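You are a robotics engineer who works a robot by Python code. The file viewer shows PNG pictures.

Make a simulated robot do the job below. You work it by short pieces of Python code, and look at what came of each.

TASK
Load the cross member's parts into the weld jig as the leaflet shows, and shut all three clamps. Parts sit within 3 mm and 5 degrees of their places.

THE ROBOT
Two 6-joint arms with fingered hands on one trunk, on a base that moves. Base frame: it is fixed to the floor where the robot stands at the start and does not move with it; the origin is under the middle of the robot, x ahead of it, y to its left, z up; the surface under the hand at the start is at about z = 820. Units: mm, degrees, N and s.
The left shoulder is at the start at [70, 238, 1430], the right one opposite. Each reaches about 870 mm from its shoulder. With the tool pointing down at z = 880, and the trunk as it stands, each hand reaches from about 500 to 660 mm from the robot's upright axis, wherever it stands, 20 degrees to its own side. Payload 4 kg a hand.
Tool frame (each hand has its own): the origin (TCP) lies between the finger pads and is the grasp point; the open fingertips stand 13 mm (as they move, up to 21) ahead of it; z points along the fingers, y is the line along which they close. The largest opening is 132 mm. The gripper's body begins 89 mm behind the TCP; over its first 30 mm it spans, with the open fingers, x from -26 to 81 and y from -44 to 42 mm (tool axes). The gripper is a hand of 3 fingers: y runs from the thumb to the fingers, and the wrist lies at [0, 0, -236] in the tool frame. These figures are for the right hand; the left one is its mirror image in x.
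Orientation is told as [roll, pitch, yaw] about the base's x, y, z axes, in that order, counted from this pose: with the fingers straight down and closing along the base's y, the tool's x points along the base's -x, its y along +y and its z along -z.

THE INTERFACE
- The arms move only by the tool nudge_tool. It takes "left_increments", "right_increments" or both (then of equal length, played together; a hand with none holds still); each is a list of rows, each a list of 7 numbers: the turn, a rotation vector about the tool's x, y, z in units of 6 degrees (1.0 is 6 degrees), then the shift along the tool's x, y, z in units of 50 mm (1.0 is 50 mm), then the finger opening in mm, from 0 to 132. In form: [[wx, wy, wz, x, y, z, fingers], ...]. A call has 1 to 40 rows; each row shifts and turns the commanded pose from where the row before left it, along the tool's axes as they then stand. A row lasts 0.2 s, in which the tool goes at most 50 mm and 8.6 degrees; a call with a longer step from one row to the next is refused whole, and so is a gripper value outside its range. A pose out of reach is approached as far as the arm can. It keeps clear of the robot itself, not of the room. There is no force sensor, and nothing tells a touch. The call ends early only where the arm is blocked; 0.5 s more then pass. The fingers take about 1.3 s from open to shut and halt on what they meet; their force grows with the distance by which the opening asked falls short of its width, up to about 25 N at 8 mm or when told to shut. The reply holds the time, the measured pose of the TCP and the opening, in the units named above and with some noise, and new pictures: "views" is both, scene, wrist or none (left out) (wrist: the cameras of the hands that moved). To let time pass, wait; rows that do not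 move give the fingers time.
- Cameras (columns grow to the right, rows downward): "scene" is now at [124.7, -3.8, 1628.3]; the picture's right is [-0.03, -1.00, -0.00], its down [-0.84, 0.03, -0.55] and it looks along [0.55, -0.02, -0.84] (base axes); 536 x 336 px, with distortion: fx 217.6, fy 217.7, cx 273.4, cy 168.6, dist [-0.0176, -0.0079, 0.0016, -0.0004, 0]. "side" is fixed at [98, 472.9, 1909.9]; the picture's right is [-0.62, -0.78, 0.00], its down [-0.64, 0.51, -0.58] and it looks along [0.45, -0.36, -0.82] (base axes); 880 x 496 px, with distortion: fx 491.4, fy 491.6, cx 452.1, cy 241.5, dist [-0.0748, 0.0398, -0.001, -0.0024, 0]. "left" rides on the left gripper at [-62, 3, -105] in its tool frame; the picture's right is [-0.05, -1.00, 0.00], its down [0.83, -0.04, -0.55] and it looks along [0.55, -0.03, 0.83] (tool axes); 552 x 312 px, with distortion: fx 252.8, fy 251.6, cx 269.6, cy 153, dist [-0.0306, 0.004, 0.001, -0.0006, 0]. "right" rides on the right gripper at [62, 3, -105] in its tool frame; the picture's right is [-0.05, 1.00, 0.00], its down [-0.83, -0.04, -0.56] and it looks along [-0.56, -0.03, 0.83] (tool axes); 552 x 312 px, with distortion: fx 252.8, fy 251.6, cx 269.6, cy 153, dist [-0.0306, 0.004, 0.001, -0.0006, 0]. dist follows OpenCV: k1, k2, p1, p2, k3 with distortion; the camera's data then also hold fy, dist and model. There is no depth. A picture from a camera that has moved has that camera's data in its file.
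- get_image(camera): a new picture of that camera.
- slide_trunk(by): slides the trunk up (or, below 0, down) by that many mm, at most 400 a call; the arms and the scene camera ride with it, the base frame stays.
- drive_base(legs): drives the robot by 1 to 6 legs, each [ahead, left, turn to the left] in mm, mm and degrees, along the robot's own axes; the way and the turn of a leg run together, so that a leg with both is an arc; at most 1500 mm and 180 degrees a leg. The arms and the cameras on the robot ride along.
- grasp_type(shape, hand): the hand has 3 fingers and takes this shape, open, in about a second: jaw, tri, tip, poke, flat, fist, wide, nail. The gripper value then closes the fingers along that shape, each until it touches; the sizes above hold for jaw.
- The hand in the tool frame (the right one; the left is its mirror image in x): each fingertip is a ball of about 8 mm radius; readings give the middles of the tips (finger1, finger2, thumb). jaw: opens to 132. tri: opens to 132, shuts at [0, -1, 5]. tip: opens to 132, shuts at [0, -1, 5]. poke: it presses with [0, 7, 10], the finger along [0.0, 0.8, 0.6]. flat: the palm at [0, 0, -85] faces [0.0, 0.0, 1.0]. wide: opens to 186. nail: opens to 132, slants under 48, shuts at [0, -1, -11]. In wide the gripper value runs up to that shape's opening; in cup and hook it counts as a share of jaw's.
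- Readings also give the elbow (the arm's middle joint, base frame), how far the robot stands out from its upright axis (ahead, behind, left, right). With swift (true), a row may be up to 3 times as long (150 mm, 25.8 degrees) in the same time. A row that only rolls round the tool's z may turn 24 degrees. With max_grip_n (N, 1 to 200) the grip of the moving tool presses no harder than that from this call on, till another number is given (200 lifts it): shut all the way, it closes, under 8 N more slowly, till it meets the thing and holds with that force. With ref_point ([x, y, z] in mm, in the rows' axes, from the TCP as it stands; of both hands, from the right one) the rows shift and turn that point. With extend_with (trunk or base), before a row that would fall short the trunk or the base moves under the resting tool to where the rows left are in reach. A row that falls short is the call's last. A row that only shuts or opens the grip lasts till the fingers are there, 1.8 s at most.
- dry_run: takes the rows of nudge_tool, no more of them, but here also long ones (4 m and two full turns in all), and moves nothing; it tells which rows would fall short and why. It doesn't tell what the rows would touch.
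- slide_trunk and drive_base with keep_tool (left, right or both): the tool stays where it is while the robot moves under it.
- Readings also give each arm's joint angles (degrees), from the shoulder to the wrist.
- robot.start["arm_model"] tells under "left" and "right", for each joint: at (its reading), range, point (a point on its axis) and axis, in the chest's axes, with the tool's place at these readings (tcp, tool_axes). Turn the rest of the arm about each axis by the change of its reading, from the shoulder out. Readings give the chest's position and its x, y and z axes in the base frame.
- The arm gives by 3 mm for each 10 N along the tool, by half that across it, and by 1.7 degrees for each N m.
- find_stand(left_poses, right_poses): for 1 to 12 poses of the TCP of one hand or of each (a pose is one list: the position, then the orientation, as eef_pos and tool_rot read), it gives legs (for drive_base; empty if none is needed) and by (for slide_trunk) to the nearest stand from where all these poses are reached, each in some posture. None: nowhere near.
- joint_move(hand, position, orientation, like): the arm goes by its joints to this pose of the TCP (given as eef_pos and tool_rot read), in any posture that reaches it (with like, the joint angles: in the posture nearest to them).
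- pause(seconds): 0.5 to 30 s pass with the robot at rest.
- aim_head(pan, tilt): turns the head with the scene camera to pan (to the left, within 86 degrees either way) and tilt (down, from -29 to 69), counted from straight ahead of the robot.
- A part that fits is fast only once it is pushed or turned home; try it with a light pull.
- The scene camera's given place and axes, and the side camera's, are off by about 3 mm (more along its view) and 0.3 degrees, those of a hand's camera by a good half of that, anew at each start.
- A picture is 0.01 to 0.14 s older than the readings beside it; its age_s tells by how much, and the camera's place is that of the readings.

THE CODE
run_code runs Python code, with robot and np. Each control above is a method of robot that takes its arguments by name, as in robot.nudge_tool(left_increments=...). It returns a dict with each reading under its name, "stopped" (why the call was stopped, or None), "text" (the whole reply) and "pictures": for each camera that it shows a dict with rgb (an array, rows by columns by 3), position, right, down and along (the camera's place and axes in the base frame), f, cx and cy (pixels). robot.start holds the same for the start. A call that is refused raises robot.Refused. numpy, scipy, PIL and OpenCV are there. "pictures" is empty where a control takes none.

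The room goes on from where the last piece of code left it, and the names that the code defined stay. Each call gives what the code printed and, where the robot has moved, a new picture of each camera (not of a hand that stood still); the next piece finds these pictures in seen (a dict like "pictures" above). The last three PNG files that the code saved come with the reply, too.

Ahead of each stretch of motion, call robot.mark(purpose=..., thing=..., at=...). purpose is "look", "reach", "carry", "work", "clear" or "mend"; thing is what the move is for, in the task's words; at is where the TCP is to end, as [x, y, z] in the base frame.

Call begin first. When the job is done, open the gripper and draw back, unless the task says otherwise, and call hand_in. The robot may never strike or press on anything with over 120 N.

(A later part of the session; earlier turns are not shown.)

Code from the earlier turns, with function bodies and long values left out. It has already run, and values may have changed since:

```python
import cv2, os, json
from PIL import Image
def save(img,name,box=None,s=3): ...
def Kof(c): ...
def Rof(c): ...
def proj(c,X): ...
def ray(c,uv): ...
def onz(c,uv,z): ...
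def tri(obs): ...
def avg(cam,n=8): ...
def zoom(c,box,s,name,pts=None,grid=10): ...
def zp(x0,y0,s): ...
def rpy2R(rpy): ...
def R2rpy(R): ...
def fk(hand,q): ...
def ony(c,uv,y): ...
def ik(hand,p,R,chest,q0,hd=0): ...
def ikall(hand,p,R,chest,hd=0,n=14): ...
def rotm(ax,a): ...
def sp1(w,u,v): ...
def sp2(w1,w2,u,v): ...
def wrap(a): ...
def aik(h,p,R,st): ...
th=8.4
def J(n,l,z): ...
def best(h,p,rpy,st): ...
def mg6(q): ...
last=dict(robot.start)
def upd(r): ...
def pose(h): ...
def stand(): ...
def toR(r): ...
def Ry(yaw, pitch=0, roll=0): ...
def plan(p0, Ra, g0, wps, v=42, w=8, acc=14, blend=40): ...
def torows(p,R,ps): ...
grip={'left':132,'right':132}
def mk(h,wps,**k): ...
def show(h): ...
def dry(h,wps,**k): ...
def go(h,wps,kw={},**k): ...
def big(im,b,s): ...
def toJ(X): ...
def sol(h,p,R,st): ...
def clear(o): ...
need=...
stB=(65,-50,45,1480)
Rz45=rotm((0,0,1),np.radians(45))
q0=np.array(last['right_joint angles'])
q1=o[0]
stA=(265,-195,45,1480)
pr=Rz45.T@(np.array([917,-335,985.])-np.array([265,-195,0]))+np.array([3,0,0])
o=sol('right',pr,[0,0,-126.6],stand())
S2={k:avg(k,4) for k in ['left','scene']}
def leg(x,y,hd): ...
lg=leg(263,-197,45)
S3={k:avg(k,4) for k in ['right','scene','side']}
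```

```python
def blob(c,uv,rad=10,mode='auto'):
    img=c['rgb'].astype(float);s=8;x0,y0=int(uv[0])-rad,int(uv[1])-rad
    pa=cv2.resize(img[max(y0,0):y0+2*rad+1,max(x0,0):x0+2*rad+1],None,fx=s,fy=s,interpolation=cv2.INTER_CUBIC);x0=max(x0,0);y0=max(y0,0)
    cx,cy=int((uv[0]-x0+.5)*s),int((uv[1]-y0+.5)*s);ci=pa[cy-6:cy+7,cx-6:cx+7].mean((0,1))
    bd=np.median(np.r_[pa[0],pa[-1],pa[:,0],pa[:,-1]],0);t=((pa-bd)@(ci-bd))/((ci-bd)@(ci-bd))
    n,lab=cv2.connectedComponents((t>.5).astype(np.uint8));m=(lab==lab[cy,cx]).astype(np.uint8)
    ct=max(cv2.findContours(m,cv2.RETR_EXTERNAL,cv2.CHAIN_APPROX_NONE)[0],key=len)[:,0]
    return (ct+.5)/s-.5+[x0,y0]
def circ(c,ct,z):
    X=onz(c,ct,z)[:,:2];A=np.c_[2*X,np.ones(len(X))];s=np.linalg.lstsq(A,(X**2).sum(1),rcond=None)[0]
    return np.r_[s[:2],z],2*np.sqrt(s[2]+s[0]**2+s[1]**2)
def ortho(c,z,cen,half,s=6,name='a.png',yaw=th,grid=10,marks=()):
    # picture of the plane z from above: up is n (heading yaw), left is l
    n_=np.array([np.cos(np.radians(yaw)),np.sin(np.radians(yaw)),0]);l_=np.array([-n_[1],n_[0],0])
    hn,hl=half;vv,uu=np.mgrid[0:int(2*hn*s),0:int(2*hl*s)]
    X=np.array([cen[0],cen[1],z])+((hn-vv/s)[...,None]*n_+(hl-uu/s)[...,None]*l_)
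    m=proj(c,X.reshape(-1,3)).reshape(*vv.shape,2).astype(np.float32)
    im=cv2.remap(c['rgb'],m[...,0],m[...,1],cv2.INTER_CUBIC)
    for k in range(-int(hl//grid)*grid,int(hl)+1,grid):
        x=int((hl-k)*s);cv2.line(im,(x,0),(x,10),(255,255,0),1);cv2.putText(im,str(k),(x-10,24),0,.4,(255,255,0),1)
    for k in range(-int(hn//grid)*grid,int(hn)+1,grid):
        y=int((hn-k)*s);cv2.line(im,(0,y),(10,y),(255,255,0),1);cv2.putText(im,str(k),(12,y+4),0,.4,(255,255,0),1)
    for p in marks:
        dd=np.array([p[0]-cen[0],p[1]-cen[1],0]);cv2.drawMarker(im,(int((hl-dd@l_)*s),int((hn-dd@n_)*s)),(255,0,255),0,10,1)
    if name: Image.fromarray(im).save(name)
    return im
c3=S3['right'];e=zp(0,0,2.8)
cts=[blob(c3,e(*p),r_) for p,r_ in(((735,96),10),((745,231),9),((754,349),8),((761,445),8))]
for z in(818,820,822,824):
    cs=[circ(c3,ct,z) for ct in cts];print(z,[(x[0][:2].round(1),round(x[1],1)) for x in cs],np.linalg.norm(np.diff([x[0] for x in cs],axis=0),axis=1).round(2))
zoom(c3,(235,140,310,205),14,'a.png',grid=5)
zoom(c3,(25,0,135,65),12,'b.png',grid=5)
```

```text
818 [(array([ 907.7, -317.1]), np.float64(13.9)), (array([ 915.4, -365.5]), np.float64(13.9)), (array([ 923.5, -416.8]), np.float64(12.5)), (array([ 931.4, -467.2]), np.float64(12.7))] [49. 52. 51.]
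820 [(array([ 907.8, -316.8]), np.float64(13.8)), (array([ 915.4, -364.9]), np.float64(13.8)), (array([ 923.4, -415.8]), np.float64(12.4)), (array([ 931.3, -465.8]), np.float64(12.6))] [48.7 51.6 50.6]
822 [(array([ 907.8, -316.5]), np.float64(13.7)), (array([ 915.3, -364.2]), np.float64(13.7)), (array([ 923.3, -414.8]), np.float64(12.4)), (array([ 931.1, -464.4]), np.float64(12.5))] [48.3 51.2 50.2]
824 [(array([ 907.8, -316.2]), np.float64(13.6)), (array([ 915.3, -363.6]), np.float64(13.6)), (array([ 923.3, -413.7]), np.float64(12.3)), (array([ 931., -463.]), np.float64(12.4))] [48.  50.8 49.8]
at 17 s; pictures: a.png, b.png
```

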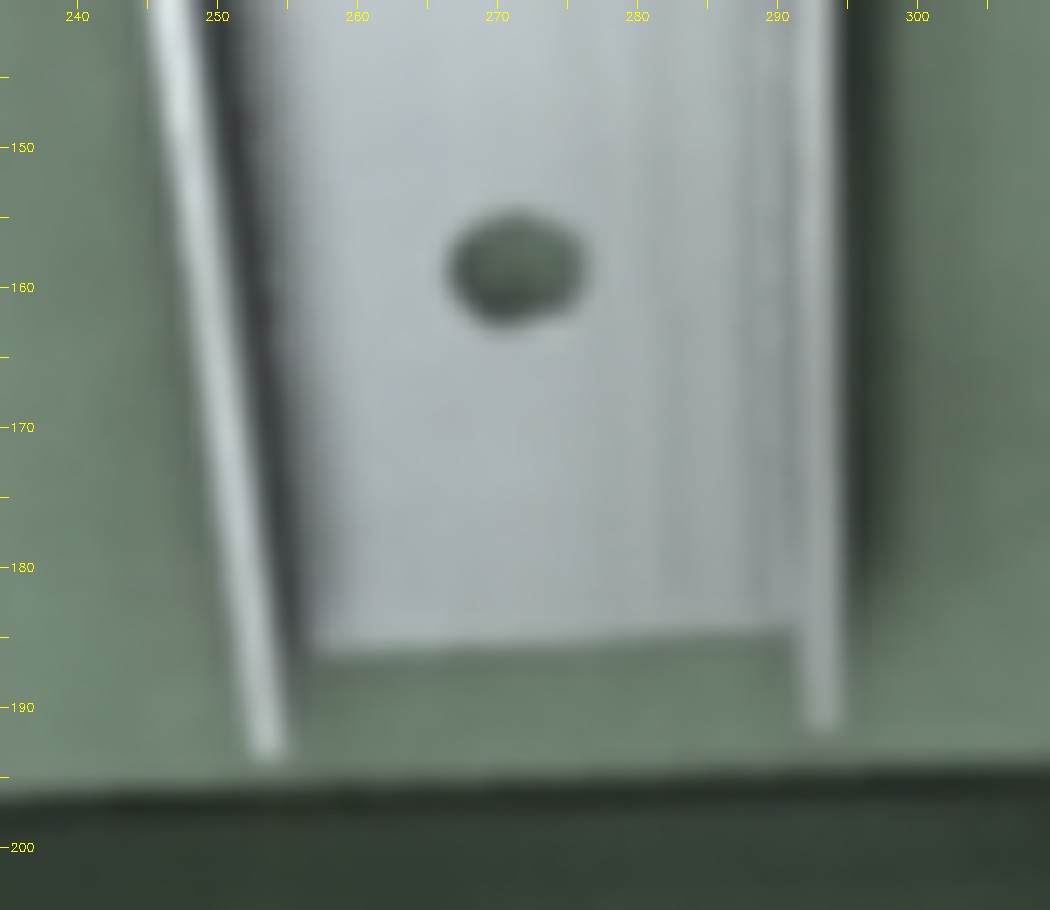

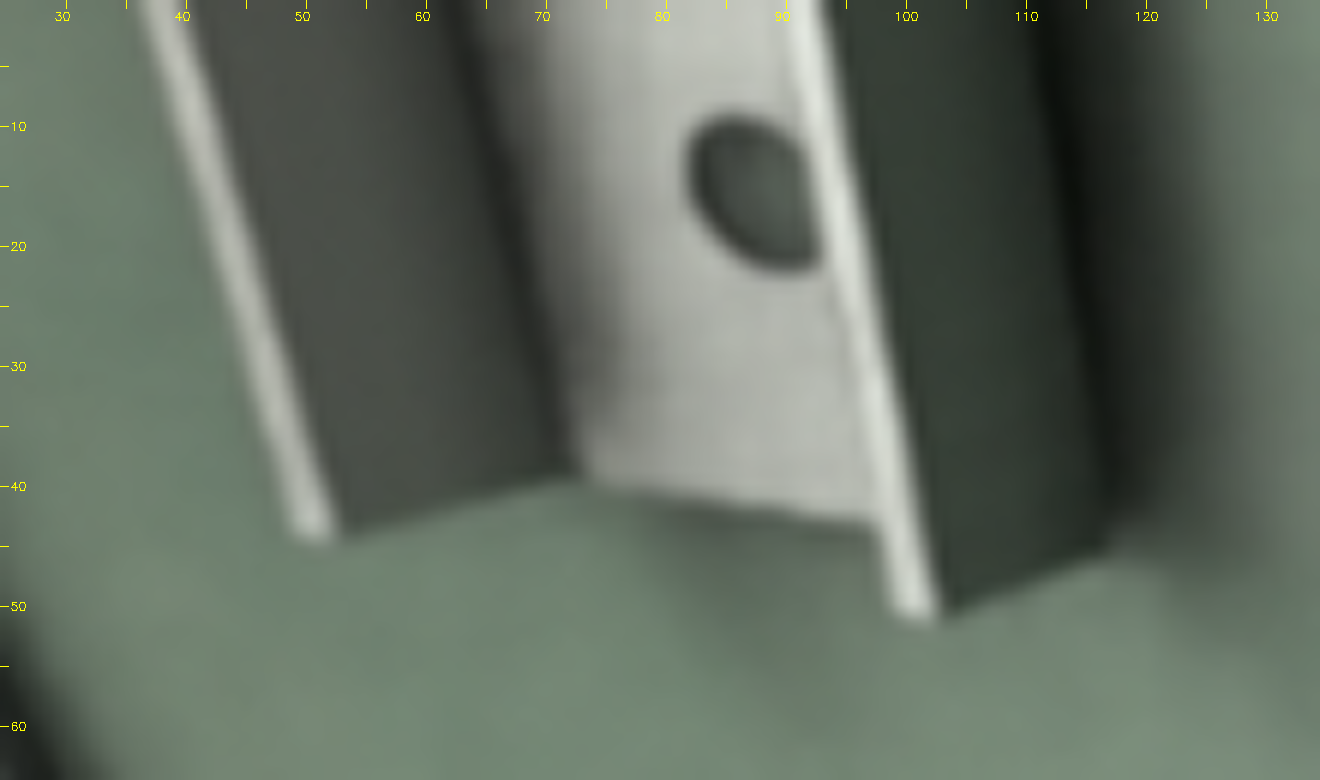

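```python
e=zp(235,140,14);f=zp(25,0,12)
print('web end',toJ(onz(c3,[e(315,655),e(790,628)],823)))
for z in(830,832,834,836): print(z,toJ(onz(c3,[e(250,762),e(288,760),e(803,735),e(842,733)],z)))
print('U web',onz(c3,[f(585,485),f(870,520)],823),onz(c3,[f(1112,553)],820),onz(c3,f(755,195),823))
for z in(844,846,848,850): print(z,onz(c3,[f(293,540),f(335,544),f(895,618),f(940,622),f(145,0),f(822,0)],z).tolist().__repr__()[:0],onz(c3,[f(293,540),f(335,544),f(895,618),f(940,622),f(145,0),f(822,0)],z)[:,:2].round(1).tolist())
print(proj(c3,pose('right')[0]+np.array(last['right_fingertips'])@pose('right')[1].T))
zoom(c3,(380,80,480,180),9,'a.png',pts=proj(c3,pose('right')[0]+np.array(last['right_fingertips'])@pose('right')[1].T))
```

```text
web end [[ 332.8 -591.2  823. ]
 [ 380.1 -590.   823. ]]
830 [[ 326.1 -598.8  830. ]
 [ 329.9 -598.7  830. ]
 [ 380.9 -598.   830. ]
 [ 384.8 -597.9  830. ]]
832 [[ 326.4 -596.9  832. ]
 [ 330.1 -596.9  832. ]
 [ 380.8 -596.1  832. ]
 [ 384.6 -596.   832. ]]
834 [[ 326.6 -595.1  834. ]
 [ 330.4 -595.   834. ]
 [ 380.6 -594.3  834. ]
 [ 384.4 -594.2  834. ]]
836 [[ 326.9 -593.2  836. ]
 [ 330.6 -593.2  836. ]
 [ 380.5 -592.4  836. ]
 [ 384.3 -592.3  836. ]]
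U web [[ 720.5 -337.4  823. ]
 [ 743.8 -338.3  823. ]] [[ 762.  -340.1  820. ]] [[ 741.2 -314.1  823. ]]
844  [[711.1, -338.5], [714.3, -338.5], [757.1, -340.7], [760.6, -340.8], [714.0, -301.6], [763.0, -298.0]]
846  [[712.7, -338.0], [715.9, -338.0], [758.3, -340.2], [761.8, -340.3], [715.6, -301.4], [764.2, -297.8]]
848  [[714.4, -337.5], [717.5, -337.5], [759.6, -339.7], [763.0, -339.7], [717.3, -301.2], [765.5, -297.7]]
850  [[716.0, -337.0], [719.1, -337.0], [760.8, -339.2], [764.3, -339.2], [718.9, -300.9], [766.7, -297.5]]
[[423.9 103.5]
 [411.3 145.9]
 [121.2 140. ]]
at 17 s; pictures: a.png
```

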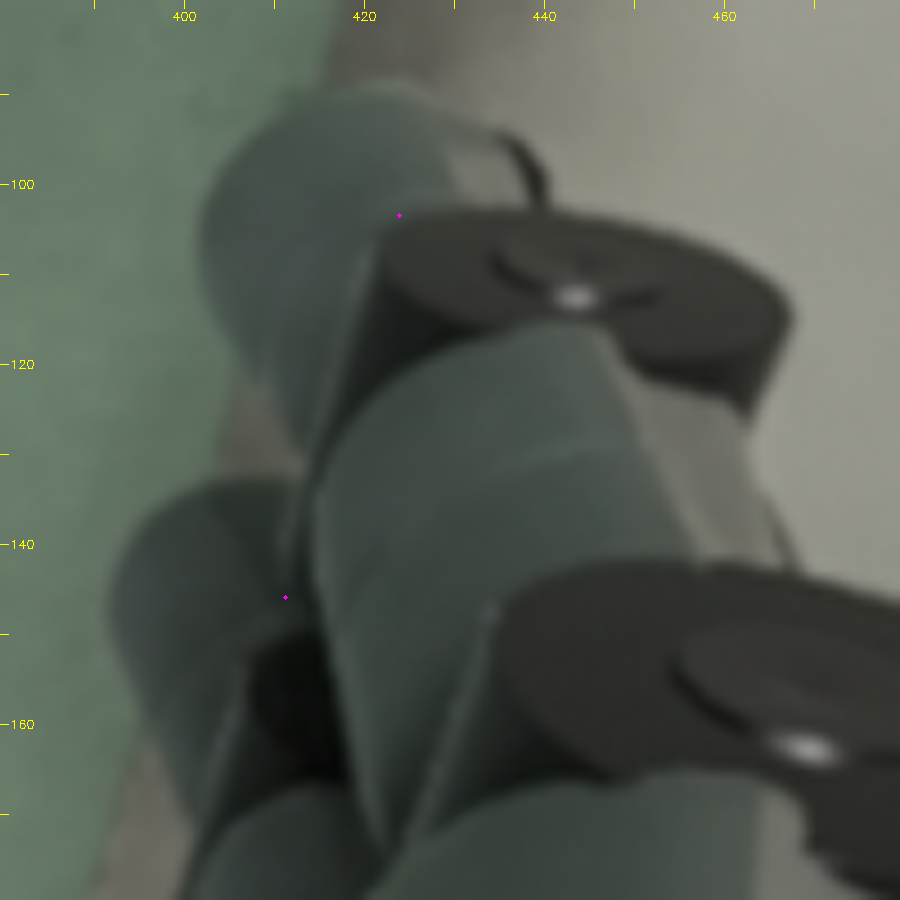

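```python
robot.mark(purpose='reach',thing='long channel',at=[911.5,-340.2,838])
go('right',[((911.5,-340.2,868),[0,0,-81.0],74)])
print(last['right_fingertips'])
c4=avg('right',4);zoom(c4,(0,0,552,312),2.8,'a.png')
```

```text
right [ 909.8 -339.6  869.3] [  0.1   0.  -81.1] w 74.6 q [ -2.6  41.5   0.   65.   45.2 -68.9  18.6] chest [ 265.4 -197.2 1478.6] t 19.2
  rows 6 err [-1.7  0.6  1.3]
[[11.3, 42.9, 4.7], [-11.8, 43.6, 5.0], [-0.1, -47.2, 4.3]]
at 19 s; pictures: scene, right, side, a.png
```

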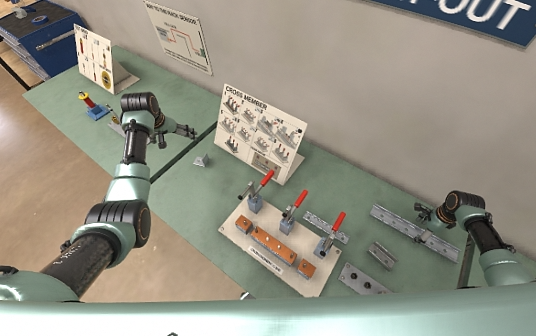

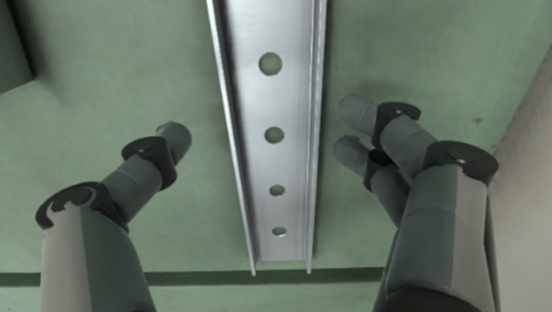

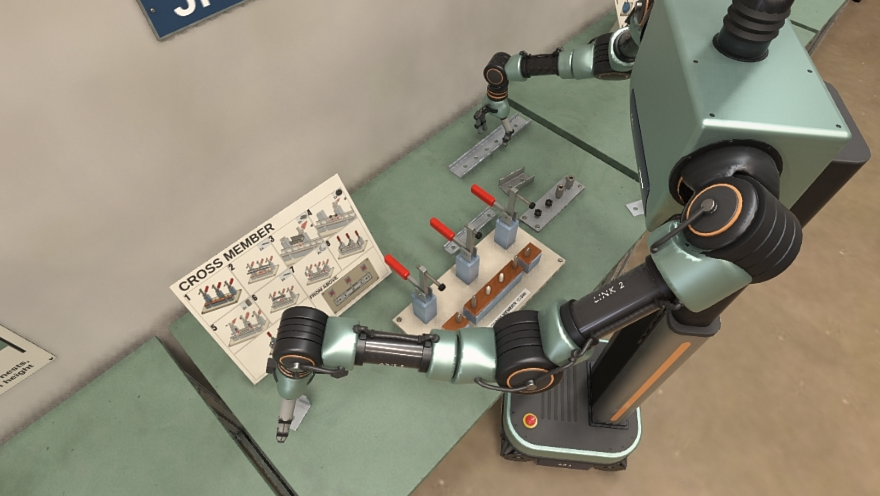

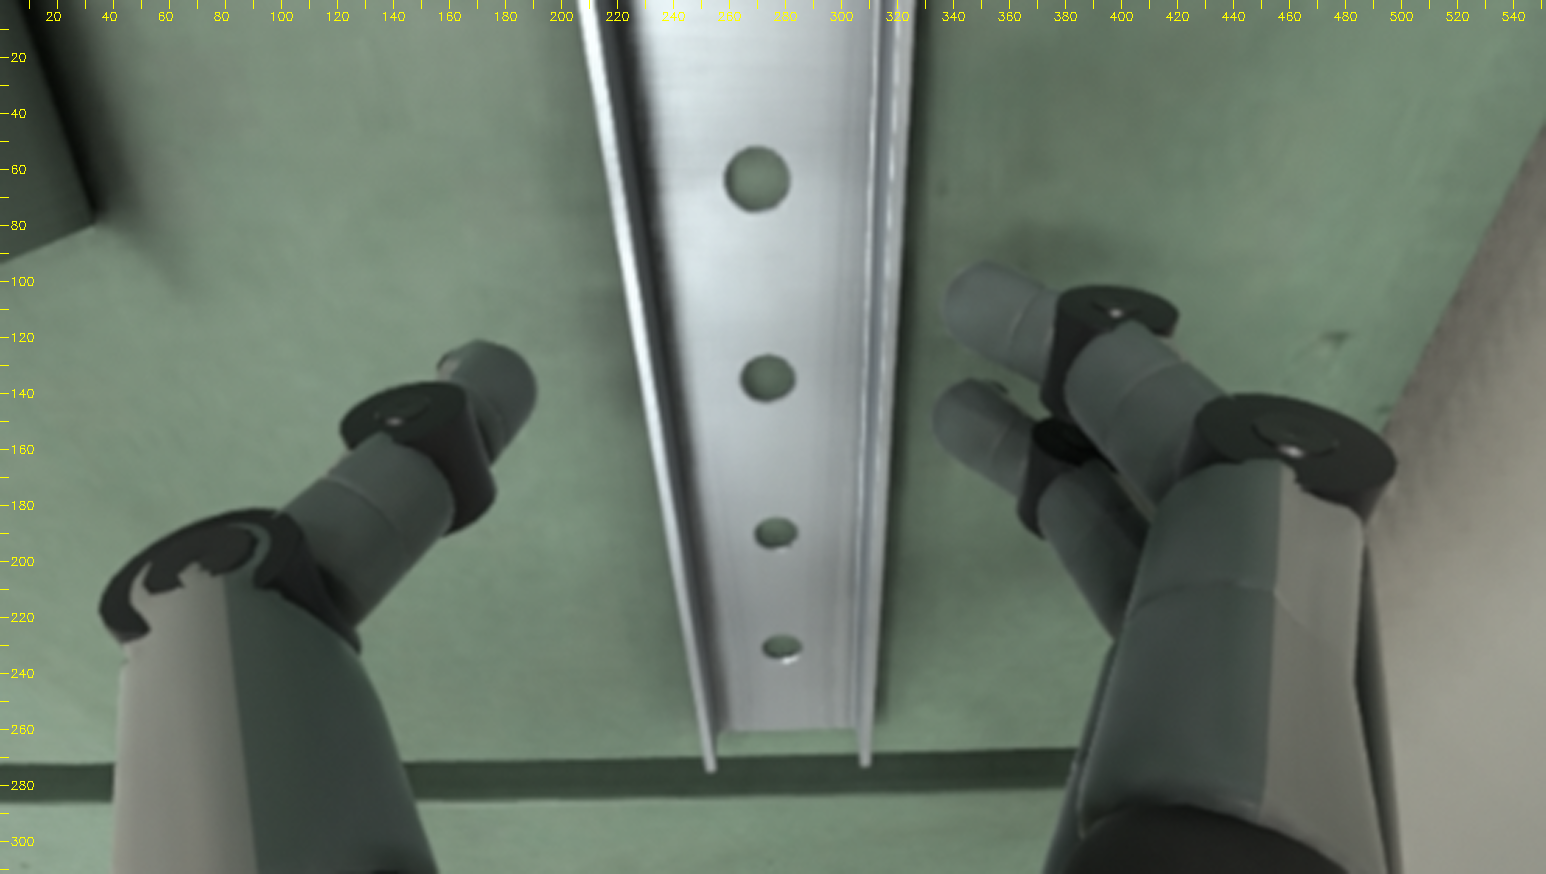

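```python
e=zp(0,0,2.8)
cts4=[blob(c4,e(*p),r_) for p,r_ in(((757,178),16),((767,378),13),((775,533),11),((782,647),10))]
for z in(818,820,822,824,826):
    A=np.array([circ(c3,ct,z)[0] for ct in cts]);B=np.array([circ(c4,ct,z)[0] for ct in cts4]);print(z,(B-A)[:,:2].round(1).tolist(),B[:,:2].round(1).tolist(),np.linalg.norm(np.diff(B,axis=0),axis=1).round(2))
print(tri([(c3,zp(235,140,14)(268,761)),(c4,e(711,772))]),tri([(c3,zp(235,140,14)(822,734)),(c4,e(866,767))]),tri([(c3,f(1112,553)),(c4,e(95,222))]))
P_=[]
for i in range(6):
    r=robot.get_image(camera='right');P_.append(r['right_eef_pos'] if 'right_eef_pos' in r else r['pictures']['right']['position'])
print(np.array(P_),r.keys(),c4['position'])
```

```text
818 [[1.0, 0.1], [1.0, -0.2], [0.9, -0.7], [0.6, -0.3]] [[908.8, -317.0], [916.4, -365.8], [924.4, -417.5], [932.0, -467.5]] [49.3 52.4 50.6]
820 [[0.9, 0.3], [0.9, 0.2], [0.7, 0.1], [0.4, 0.7]] [[908.7, -316.5], [916.2, -364.6], [924.1, -415.7], [931.7, -465.1]] [48.7 51.7 49.9]
822 [[0.9, 0.5], [0.7, 0.7], [0.5, 0.8], [0.2, 1.7]] [[908.6, -316.0], [916.1, -363.5], [923.9, -413.9], [931.3, -462.7]] [48.1 51.  49.3]
824 [[0.8, 0.7], [0.6, 1.2], [0.4, 1.6], [-0.0, 2.7]] [[908.6, -315.5], [915.9, -362.4], [923.6, -412.1], [931.0, -460.2]] [47.4 50.3 48.6]
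826 [[0.7, 0.9], [0.5, 1.6], [0.2, 2.4], [-0.2, 3.8]] [[908.5, -315.0], [915.8, -361.3], [923.4, -410.4], [930.6, -457.8]] [46.8 49.7 48. ]
(array([ 912.2, -515.7,  834.9]), [array([ 0.3, -0. ]), array([-0.4,  0. ])]) (array([ 965.3, -506.2,  835.8]), [array([ 0.4, -0.1]), array([-0.5,  0.1])]) (array([ 760.2, -340.5,  817. ]), [array([-0.2, -0.3]), array([0.4, 0.5])])
[[ 904.6 -278.4  973.7]
 [ 904.6 -278.4  973.7]
 [ 904.6 -278.4  973.7]
 [ 904.6 -278.4  973.7]
 [ 904.6 -278.4  973.7]
 [ 904.6 -278.4  973.7]] dict_keys(['stopped', 'text', 'taken', 'pictures']) [ 904.6 -278.4  973.7]
at 19 s; pictures: none, as the robot has not moved
```

```python
def setgrip(h,g,n=1,**kw):
    r=upd(robot.nudge_tool(**{h+'_increments':[[0,0,0,0,0,0,g]]*n},**kw));grip[h]=g;show(h);print('  tips',last[h+'_fingertips'])
go('right',[((913.5,-340,833),[0,0,-81.1],70)])
setgrip('right',42)
c5=avg('right',4);zoom(c5,(0,0,552,312),2.8,'a.png')
```

```text
right [ 913.1 -340.1  833.6] [  0.3   0.3 -81.2] w 68.9 q [  3.2  37.2   0.   53.4  42.2 -64.2  12.4] chest [ 265.1 -195.8 1479.5] t 20.3
  rows 3 err [-0.4 -0.1  0.6]
right [ 914.5 -339.   832.9] [  0.4   0.1 -81.2] w 50.9 q [  3.2  37.2   0.   53.4  42.1 -64.1  12.4] chest [ 264.9 -197.4 1480.9] t 21.4
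  tips [[11.9, 32.9, 5.2], [-12.4, 33.5, 4.7], [0.3, -34.2, 4.7]]
at 21 s; pictures: scene, right, side, a.png
```

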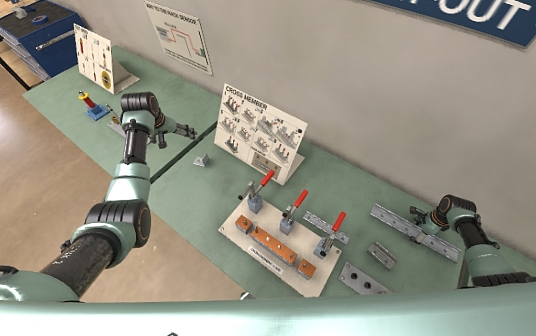

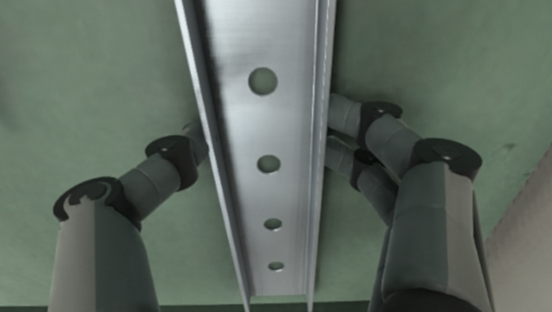

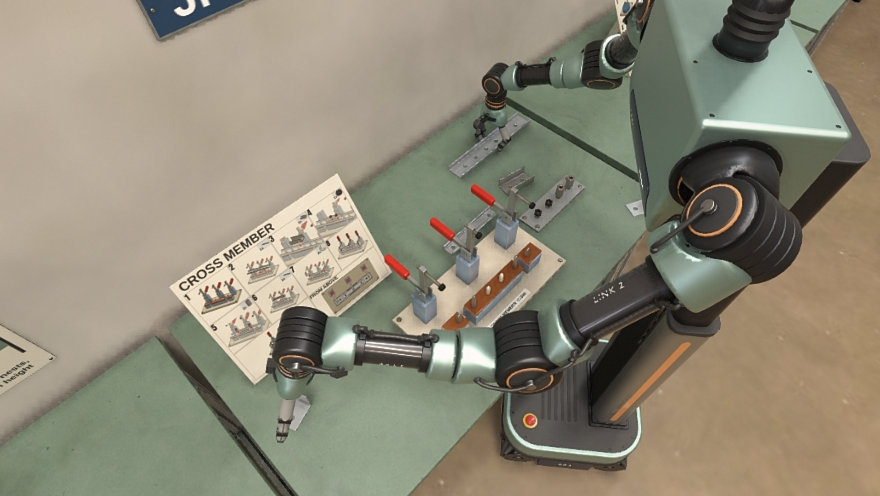

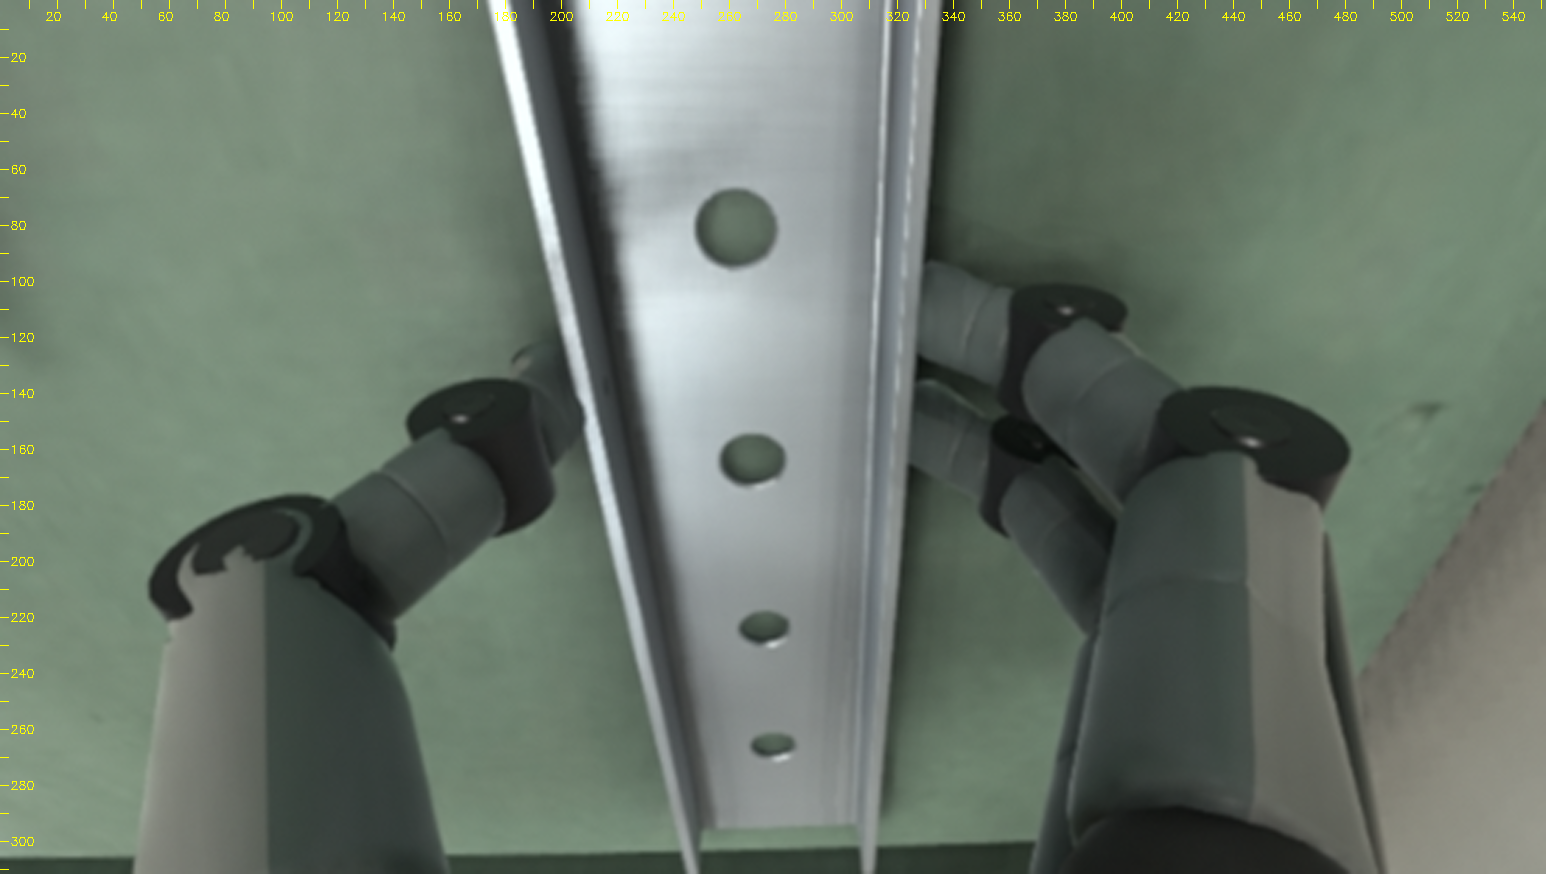

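```python
def chk(h,wps,st,p0=None,R0_=None,**k):
    p,R=pose(h) if p0 is None else (np.array(p0,float),toR(R0_))
    out=[]
    for P_,R_,g in plan(p,R,50,wps,**k):
        o=sol(h,P_,R_,st);out.append(-99 if o is None else round(min(mg6(o[0]),o[1])))
    print(out)
stB=(55,-100,45,1480)
for k,p,rp in need: 
    o=sol('right',p,rp,stB);print(k,o[0],round(mg6(o[0])))
yc=[0,0,-81.6]
MA=J(270,-500,905);print(MA)
chk('right',[((914,-340,885),None,None),(MA,yc,None)],stand())
MB=MA+np.array([55-264,-100+198,0]);print(MB,toJ(MB))
chk('right',[(J(-55,-350,945),None,None),(J(-60,-100,962),None,None),(J(-50,0,960),None,None)],stB,MB,yc)
```

```text
U [ 16.   39.3   0.   30.9  44.5 -60.3   9.3] 21
slP [  6.2 -11.    0.   87.1 -10.9 -93.5 -52.5] 12
slPup [   6.4  -12.3    0.    94.   -12.4 -100.4  -53.9] 11
sl [-27.   53.3   0.   64.1  68.5 -50.2 -80.2] 39
slup [-41.   66.2   0.   76.1  78.7 -44.9 -71.1] 25
chP [ -1.8  -1.6   0.   92.   -1.6 -90.3  36.5] 21
chPup [  -1.7   -2.     0.   103.6   -2.  -102.1   36.1] 13
strap [ 25.1  18.1   0.   38.6  18.  -66.1  21.2] 29
strapUp [ 18.3  21.4   0.   71.7  20.3 -91.3  30. ] 24
nut [-15.3  38.6   0.   75.3  42.3 -63.6 -63.2] 51
[ 840.1 -431.2  905. ]
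[44, 47, 46, 49, 39, 33, 31]
[ 631.1 -333.2  905. ] [  77.6 -372.5  905. ]
[27, 18, -99, -99, -99, 7, 20, 21, 21, 17, 14, 13, 14, 13]
at 21 s; pictures: none, as the robot has not moved
```

```python
BOX={}
for i,l_ in enumerate((150,-1,-152)):
    BOX['post%d'%i]=((69,110),(l_-19,l_+19),(830,920));BOX['cheek%d'%i]=((72,106),(l_-13,l_+13),(920,952))
    BOX['arm%d'%i]=((75,96),(l_-6,l_+6),(950,1050));BOX['pad%d'%i]=(((23,55,23)[i],100),(l_-8,l_+8),(1025,1044))
    BOX['handle%d'%i]=((105,212),(l_-11,l_+11),(935,978))
BOX['blocks']=((-20,20),(-166,166),(830,880))
for l_,z in((125,913),(75,933),(24,913),(-24,913),(-75,933),(-125,913)): BOX['pin%d'%l_]=((-5,5),(l_-5,l_+5),(880,z))
def handpts(g,h='right'):
    s=1 if h=='right' else -1;y=g/2+8;ky=np.interp(g,[0,50,74,132],[38,48,54,52]);out=[]
    for x,sg in((12,1),(-12,1),(0,-1)):
        k=ky+(5 if sg<0 else 0)
        for t in np.linspace(0,1,4): out.append((x,sg*(y+(k-y)*t),5-54*t,8+3*t))
        for t in(.33,.66,1): out.append((x,sg*(k+(32-k)*t),-49-42*t,11))
    for z in(-110,-130,-150): out+=[(0,16,z,28),(0,-16,z,28)]
    out+=[(0,0,-185,36),(0,0,-236,50),(s*66,3,-110,18),(s*45,3,-125,14)]
    return np.array(out,float)
def gap(P_,R_,sph,skip=()):
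    X=toJ(P_+sph[:,:3]@R_.T);b=(1e9,'')
    for k,bx in BOX.items():
        if any(k.startswith(s) for s in skip): continue
        bx=np.array(bx);dd=(np.linalg.norm(np.maximum(0,np.maximum(bx[:,0]-X,X-bx[:,1])),axis=1)-sph[:,3]).min()
        if dd<b[0]: b=(round(dd),k)
    return b
def chk(h,wps,st=None,p0=None,R0_=None,g0=None,part=None,skip=(),**k):
    p,R=pose(h) if p0 is None else (np.array(p0,float),toR(R0_));st=st or stand()
    for P_,R_,g in plan(p,R,grip[h] if g0 is None else g0,wps,**k):
        o=sol(h,P_,R_,st);print(toJ(P_).round(),None if o is None else (round(min(mg6(o[0]),o[1])),round(clear(o))),gap(P_,R_,handpts(g,h),skip),'' if part is None else gap(P_,R_,part,skip))
chanp=np.array([(x,y,z,0) for x in np.linspace(-170,170,69) for y in(-28,-14,0,14,28) for z in(15,-2)],float)
wc=[(J(10,-350,912),None,None),(J(-40,-240,945),None,None),(J(-52,-130,960),None,None),(J(-45,0,960),None,None)]
chk('right',wc,stB,MB,yc,52,chanp)
```

```text
[  67. -369.  906.] (27, 238) (125, 'pad2') (28, 'post2')
[  44. -361.  908.] (22, 234) (118, 'pad2') (20, 'post2')
[  12. -343.  914.] (15, 224) (100, 'pad2') (20, 'blocks')
[  -9. -309.  924.] (16, 204) (70, 'pad2') (9, 'pin-125')
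[ -25. -273.  935.] (19, 190) (47, 'pad2') (7, 'pin-125')
[ -38. -234.  945.] (25, 180) (42, 'pad2') (5, 'pin-75')
[ -45. -194.  951.] (23, 174) (24, 'pad2') (12, 'pin-75')
[ -49. -153.  957.] (23, 176) (19, 'pad2') (18, 'pin-75')
[ -51. -112.  960.] (17, 184) (23, 'pin-75') (21, 'pin-75')
[-49. -70. 960.] (14, 196) (16, 'pin-75') (20, 'pin-75')
[-47. -33. 960.] (13, 197) (26, 'pin-75') (18, 'pin75')
[-46. -10. 960.] (13, 193) (35, 'pin-24') (17, 'pin75')
[-45.  -0. 960.] (14, 193) (35, 'pin-24') (17, 'pin-75')
at 21 s; pictures: none, as the robot has not moved
```

```python
robot.mark(purpose='carry',thing='long channel',at=[500,24,895])
go('right',[((913,-340,880),yc,None,20),(J(270,-500,910),yc,None)],v=35,acc=10)
c6=avg('right',4);zoom(c6,(0,0,552,312),2.8,'a.png')
wc=[(J(8,-352,922),None,None),(J(-45,-245,955),None,None),(J(-52,-130,962),None,None),(J(-45,0,960),None,None)]
chk('right',wc,stB,MB+[0,0,5],yc,52,chanp)
```

```text
right [ 841.2 -431.8  909.6] [ -0.5  -0.2 -81.3] w 38.3 q [-38.2  65.5   0.   86.6  67.9 -50.8  32.1] chest [ 266.3 -196.6 1480.8] t 23.7
  rows 9 err [ 1.1 -0.6 -0.4]
[  67. -369.  912.] (26, 240) (126, 'pad2') (28, 'post2')
[  44. -363.  916.] (19, 239) (119, 'pad2') (22, 'post2')
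[  11. -346.  923.] (9, 231) (102, 'pad2') (30, 'blocks')
[ -12. -312.  934.] (9, 214) (74, 'pad2') (14, 'pin-125')
[ -29. -276.  945.] (15, 201) (53, 'pad2') (17, 'pin-125')
[ -43. -238.  954.] (22, 191) (49, 'pad2') (11, 'pin-75')
[ -48. -196.  958.] (22, 182) (26, 'pad2') (18, 'pin-75')
[ -50. -155.  960.] (22, 180) (18, 'pad2') (21, 'pin-75')
[ -51. -113.  961.] (17, 185) (24, 'pad2') (22, 'pin-75')
[-49. -71. 961.] (14, 197) (17, 'pin-75') (21, 'pin-75')
[-47. -34. 961.] (13, 197) (26, 'pin-75') (19, 'pin-75')
[-46. -10. 960.] (13, 194) (35, 'pin-24') (17, 'pin75')
[-45.  -0. 960.] (14, 193) (35, 'pin-24') (17, 'pin-75')
at 24 s; pictures: scene, right, side, a.png
```

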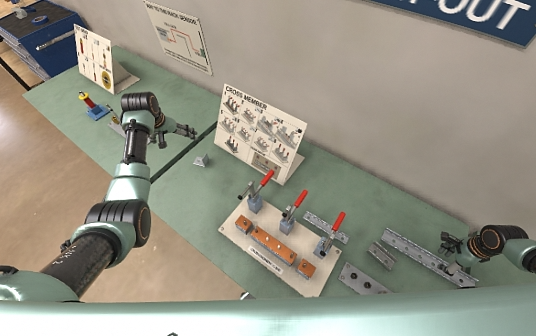

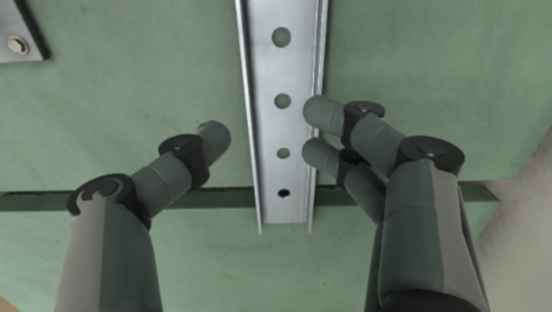

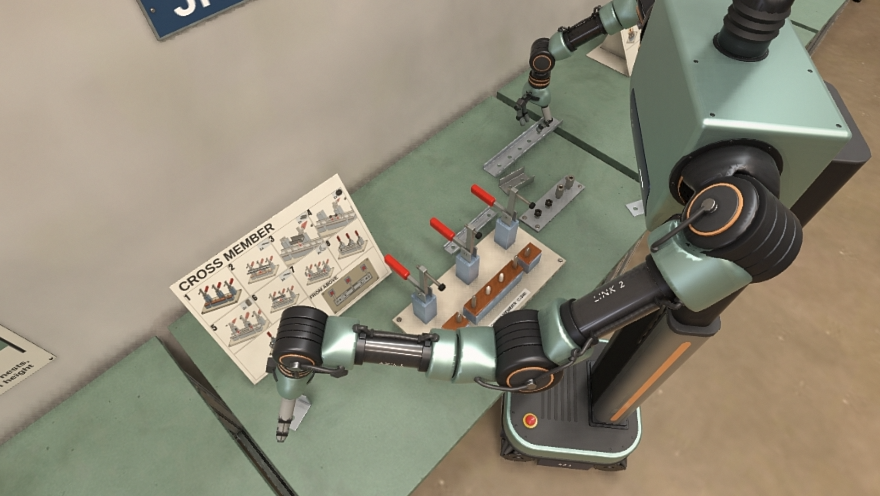

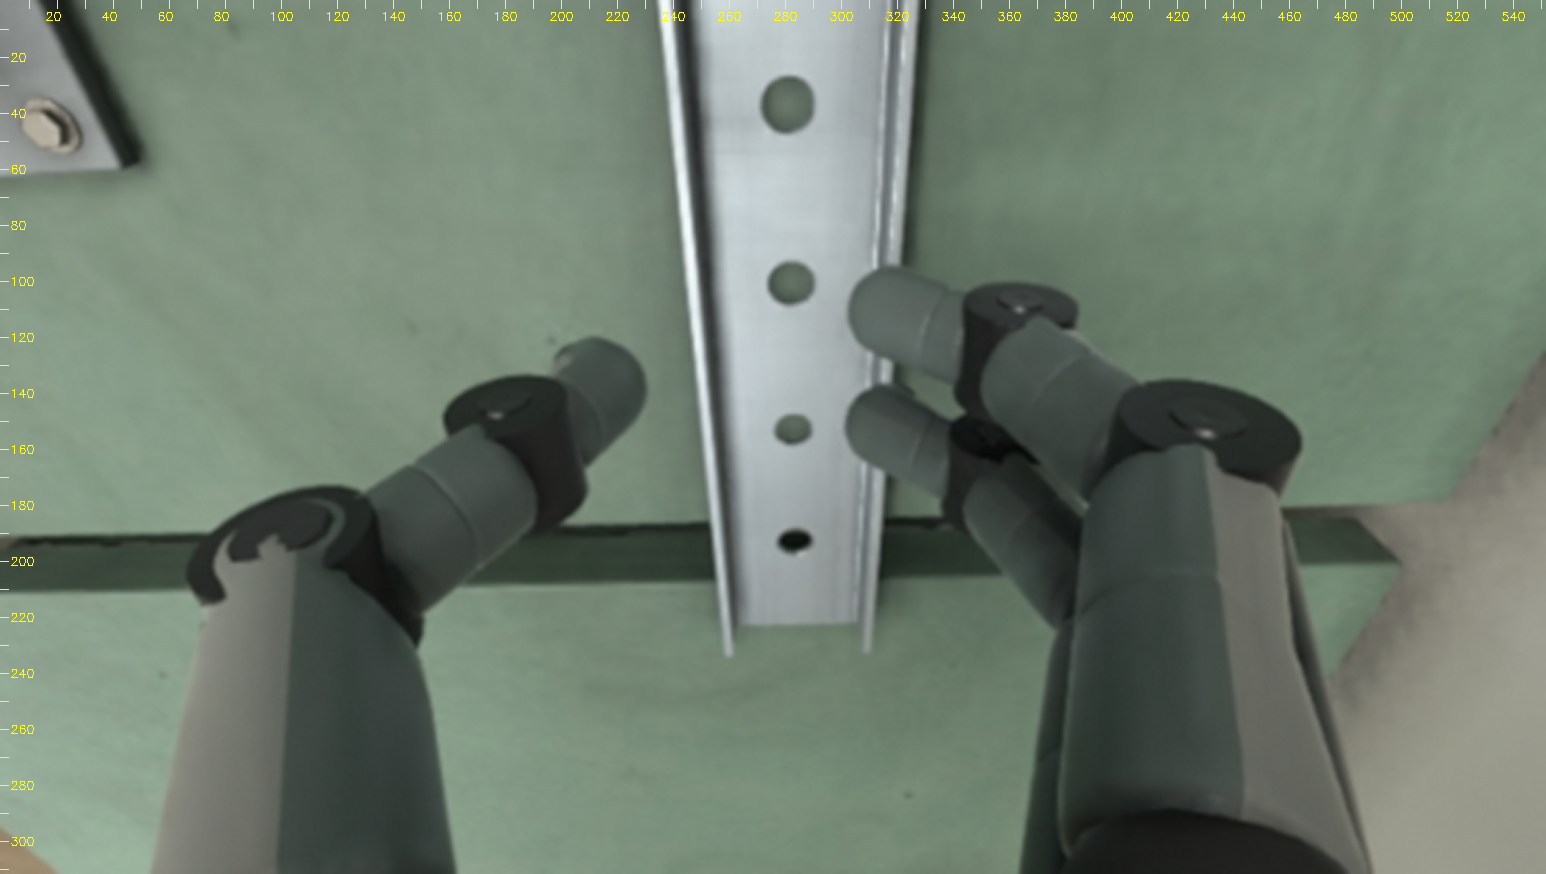

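```python
print(last['right_fingertips'])
e=zp(0,0,2.8)
cts6=[blob(c6,e(*p),r_) for p,r_ in(((788,104),14),((791,283),12),((793,429),10),((794,541),9))]
cts5=[blob(c5,e(*p),r_) for p,r_ in(((736,228),19),((752,459),15),((764,627),12),((773,745),11))]
for z in(818,820,822,824):
    for cc,ct_ in((c5,cts5),(c6,cts6)):
        B=np.array([circ(cc,ct,z)[0] for ct in ct_]);print(z,B[:,:2].round(1).tolist(),np.linalg.norm(np.diff(B,axis=0),axis=1).round(2))
tips5=np.array([914.5,-339,832.9])+np.array([[11.9,32.9,5.2],[-12.4,33.5,4.7],[0.3,-34.2,4.7]])@rpy2R([.4,.1,-81.2]).T
tips6=pose('right')[0]+np.array(last['right_fingertips'])@pose('right')[1].T
def ballpts(c,X,r=8):
    v=X-c['position'];v/=np.linalg.norm(v);a_=np.cross(v,[0,0,1.]);a_/=np.linalg.norm(a_);b_=np.cross(v,a_)
    return proj(c,[X+r*(np.cos(t)*a_+np.sin(t)*b_) for t in np.linspace(0,6.28,24)])
i1=zoom(c5,(160,80,400,200),6,'a.png',pts=np.vstack([ballpts(c5,t) for t in tips5]))
i2=zoom(c6,(160,80,400,200),6,'a.png',pts=np.vstack([ballpts(c6,t) for t in tips6]))
Image.fromarray(np.vstack([i1,i2])).save('a.png')
S4={k:avg(k,3) for k in ['scene','side']};zoom(S4['side'],(450,60,610,230),7,'b.png')
```

```text
[[11.8, 26.8, 4.9], [-11.9, 27.5, 5.0], [-0.1, -27.4, 4.0]]
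818 [[909.0, -318.5], [916.8, -367.6], [924.9, -419.6], [933.0, -470.5]] [49.7 52.7 51.5]
818 [[845.3, -400.7], [852.5, -449.2], [859.9, -500.8], [867.0, -550.7]] [49.  52.1 50.4]
820 [[909.0, -317.8], [916.7, -366.1], [924.6, -417.3], [932.6, -467.3]] [48.9 51.8 50.6]
820 [[845.2, -400.4], [852.3, -448.4], [859.6, -499.5], [866.6, -548.9]] [48.5 51.6 49.9]
822 [[909.0, -317.2], [916.5, -364.7], [924.4, -415.0], [932.2, -464.2]] [48.1 50.9 49.8]
822 [[845.1, -400.1], [852.1, -447.6], [859.4, -498.1], [866.3, -547.0]] [48.  51.  49.4]
824 [[909.0, -316.5], [916.4, -363.2], [924.1, -412.7], [931.7, -461.0]] [47.3 50.  48.9]
824 [[845.0, -399.8], [852.0, -446.8], [859.1, -496.8], [866.0, -545.2]] [47.5 50.5 48.9]
at 24 s; pictures: a.png, b.png
```

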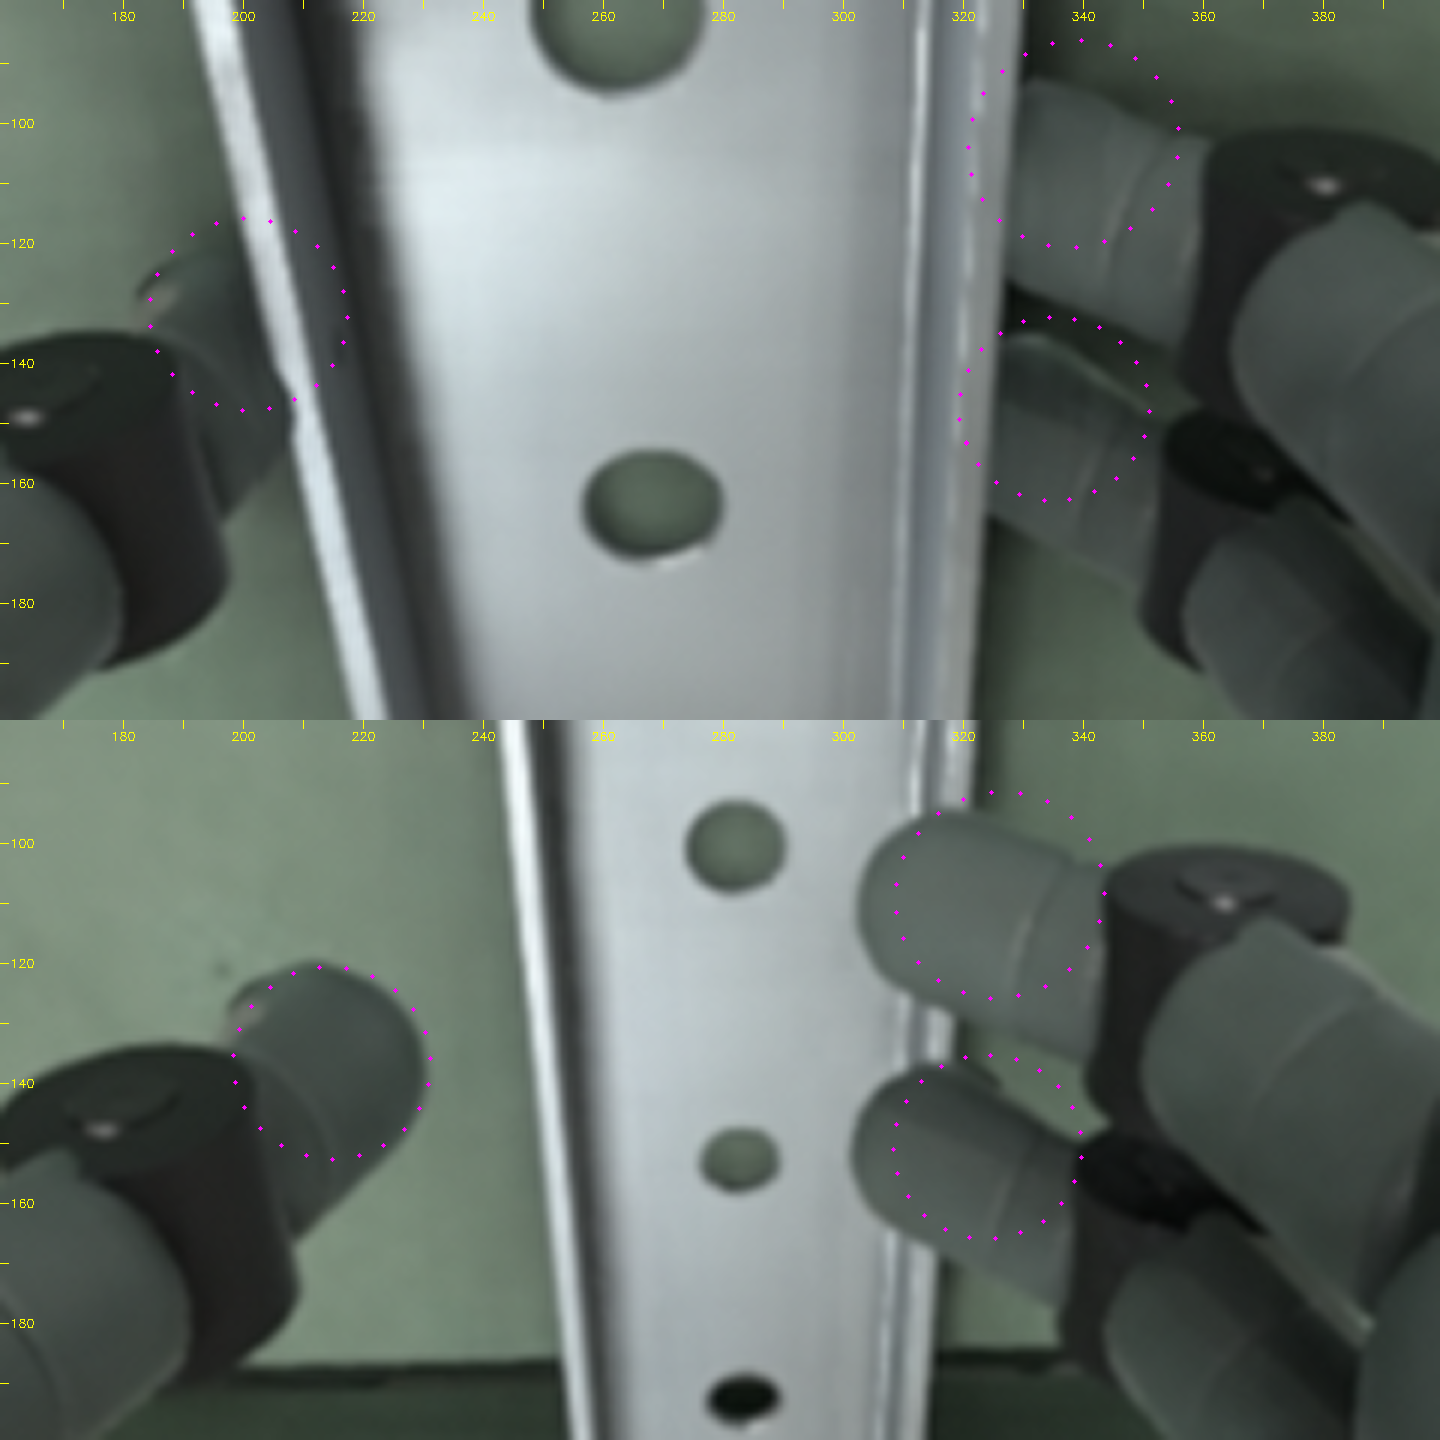

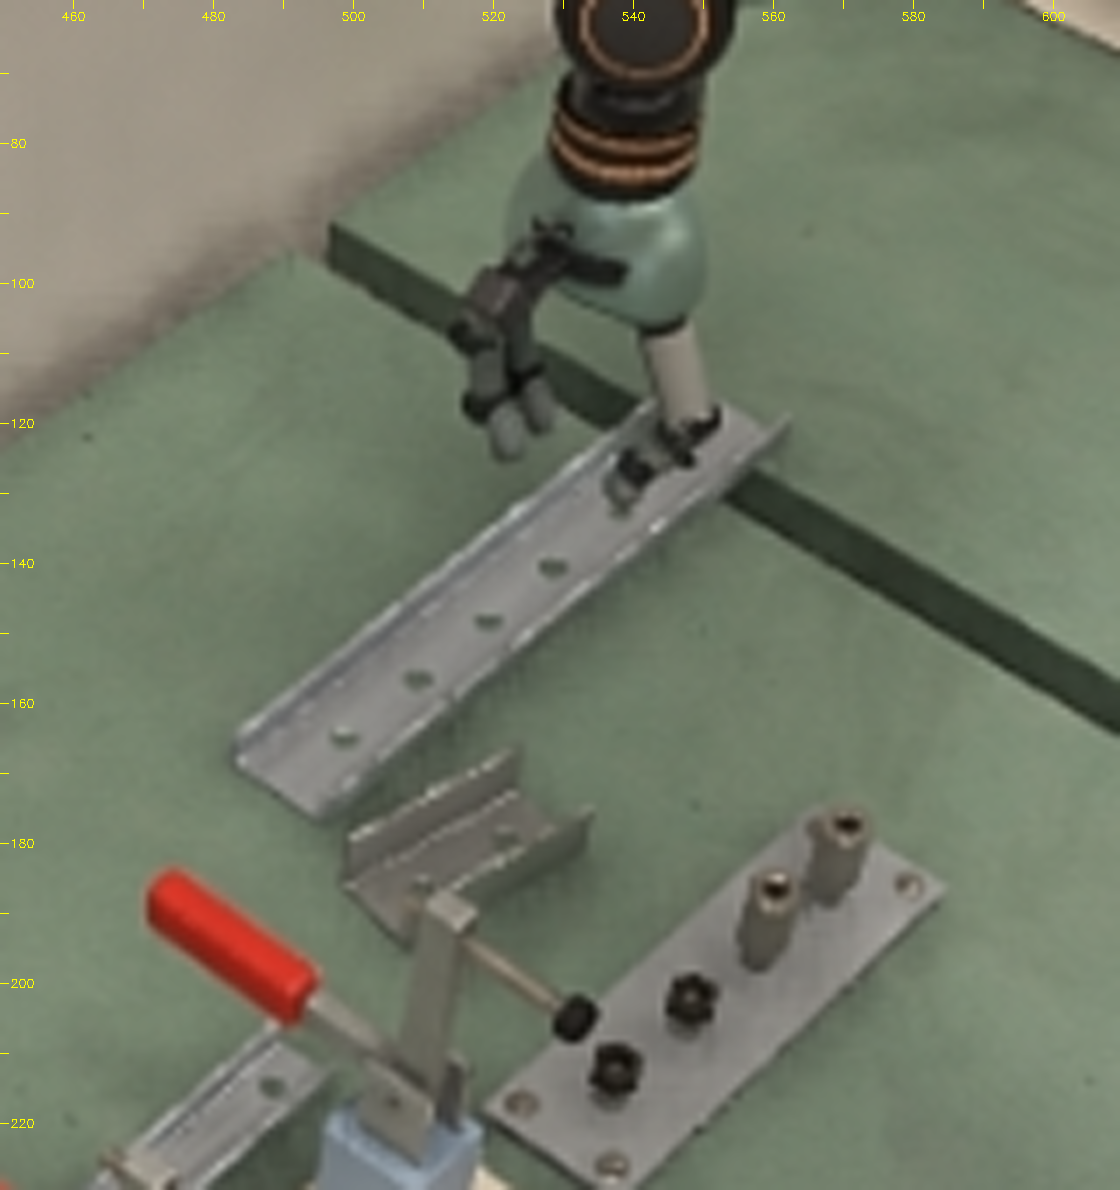

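```python
robot.mark(purpose='mend',thing='long channel',at=[849.5,-424,831])
yc2=[0,0,-81.9]
go('right',[((849.5,-424,872),yc2,72,22),((849.5,-424,831),None,72,16)],acc=8)
setgrip('right',0)
def inhand(c,h='right'):
    # camera data in the tool frame
    s=1 if h=='right' else -1
    q=dict(c);q['position']=np.array([62.*s,3,-105]);q['right']=CAM[h][0];q['down']=CAM[h][1];q['along']=CAM[h][2];return q
CAM={h:Rof(robot.start['pictures'][h])@rpy2R(robot.start[h+'_tool_rot']) for h in('left','right')}
print(CAM['right'].round(3).tolist(),[ (robot.start['pictures'][h]['position']-robot.start[h+'_eef_pos'])@rpy2R(robot.start[h+'_tool_rot']) for h in('left','right')])
c7=avg('right',3);zoom(c7,(0,0,552,312),2.8,'a.png')
```

```text
right [ 849.4 -423.4  833.7] [  0.4   0.1 -82. ] w 70.9 q [-19.8  46.1   0.   68.1  54.8 -55.7  18. ] chest [ 264.6 -197.1 1479.9] t 25.6
  rows 7 err [-0.1  0.6  2.7]
right [ 849.7 -423.   833.8] [  0.3   0.1 -82.1] w 61.3 q [-19.8  46.1   0.   68.1  54.8 -55.8  18.1] chest [ 265.1 -196.4 1480.1] t 26.3
  tips [[12.1, 38.9, 5.4], [-12.7, 39.2, 5.0], [0.6, -39.1, 3.9]]
[[-0.051, 0.999, 0.001], [-0.83, -0.042, -0.556], [-0.555, -0.029, 0.831]] [array([ -61. ,    2.4, -105.8]), array([  62. ,    4.7, -105.5])]
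at 26 s; pictures: scene, right, side, a.png
```

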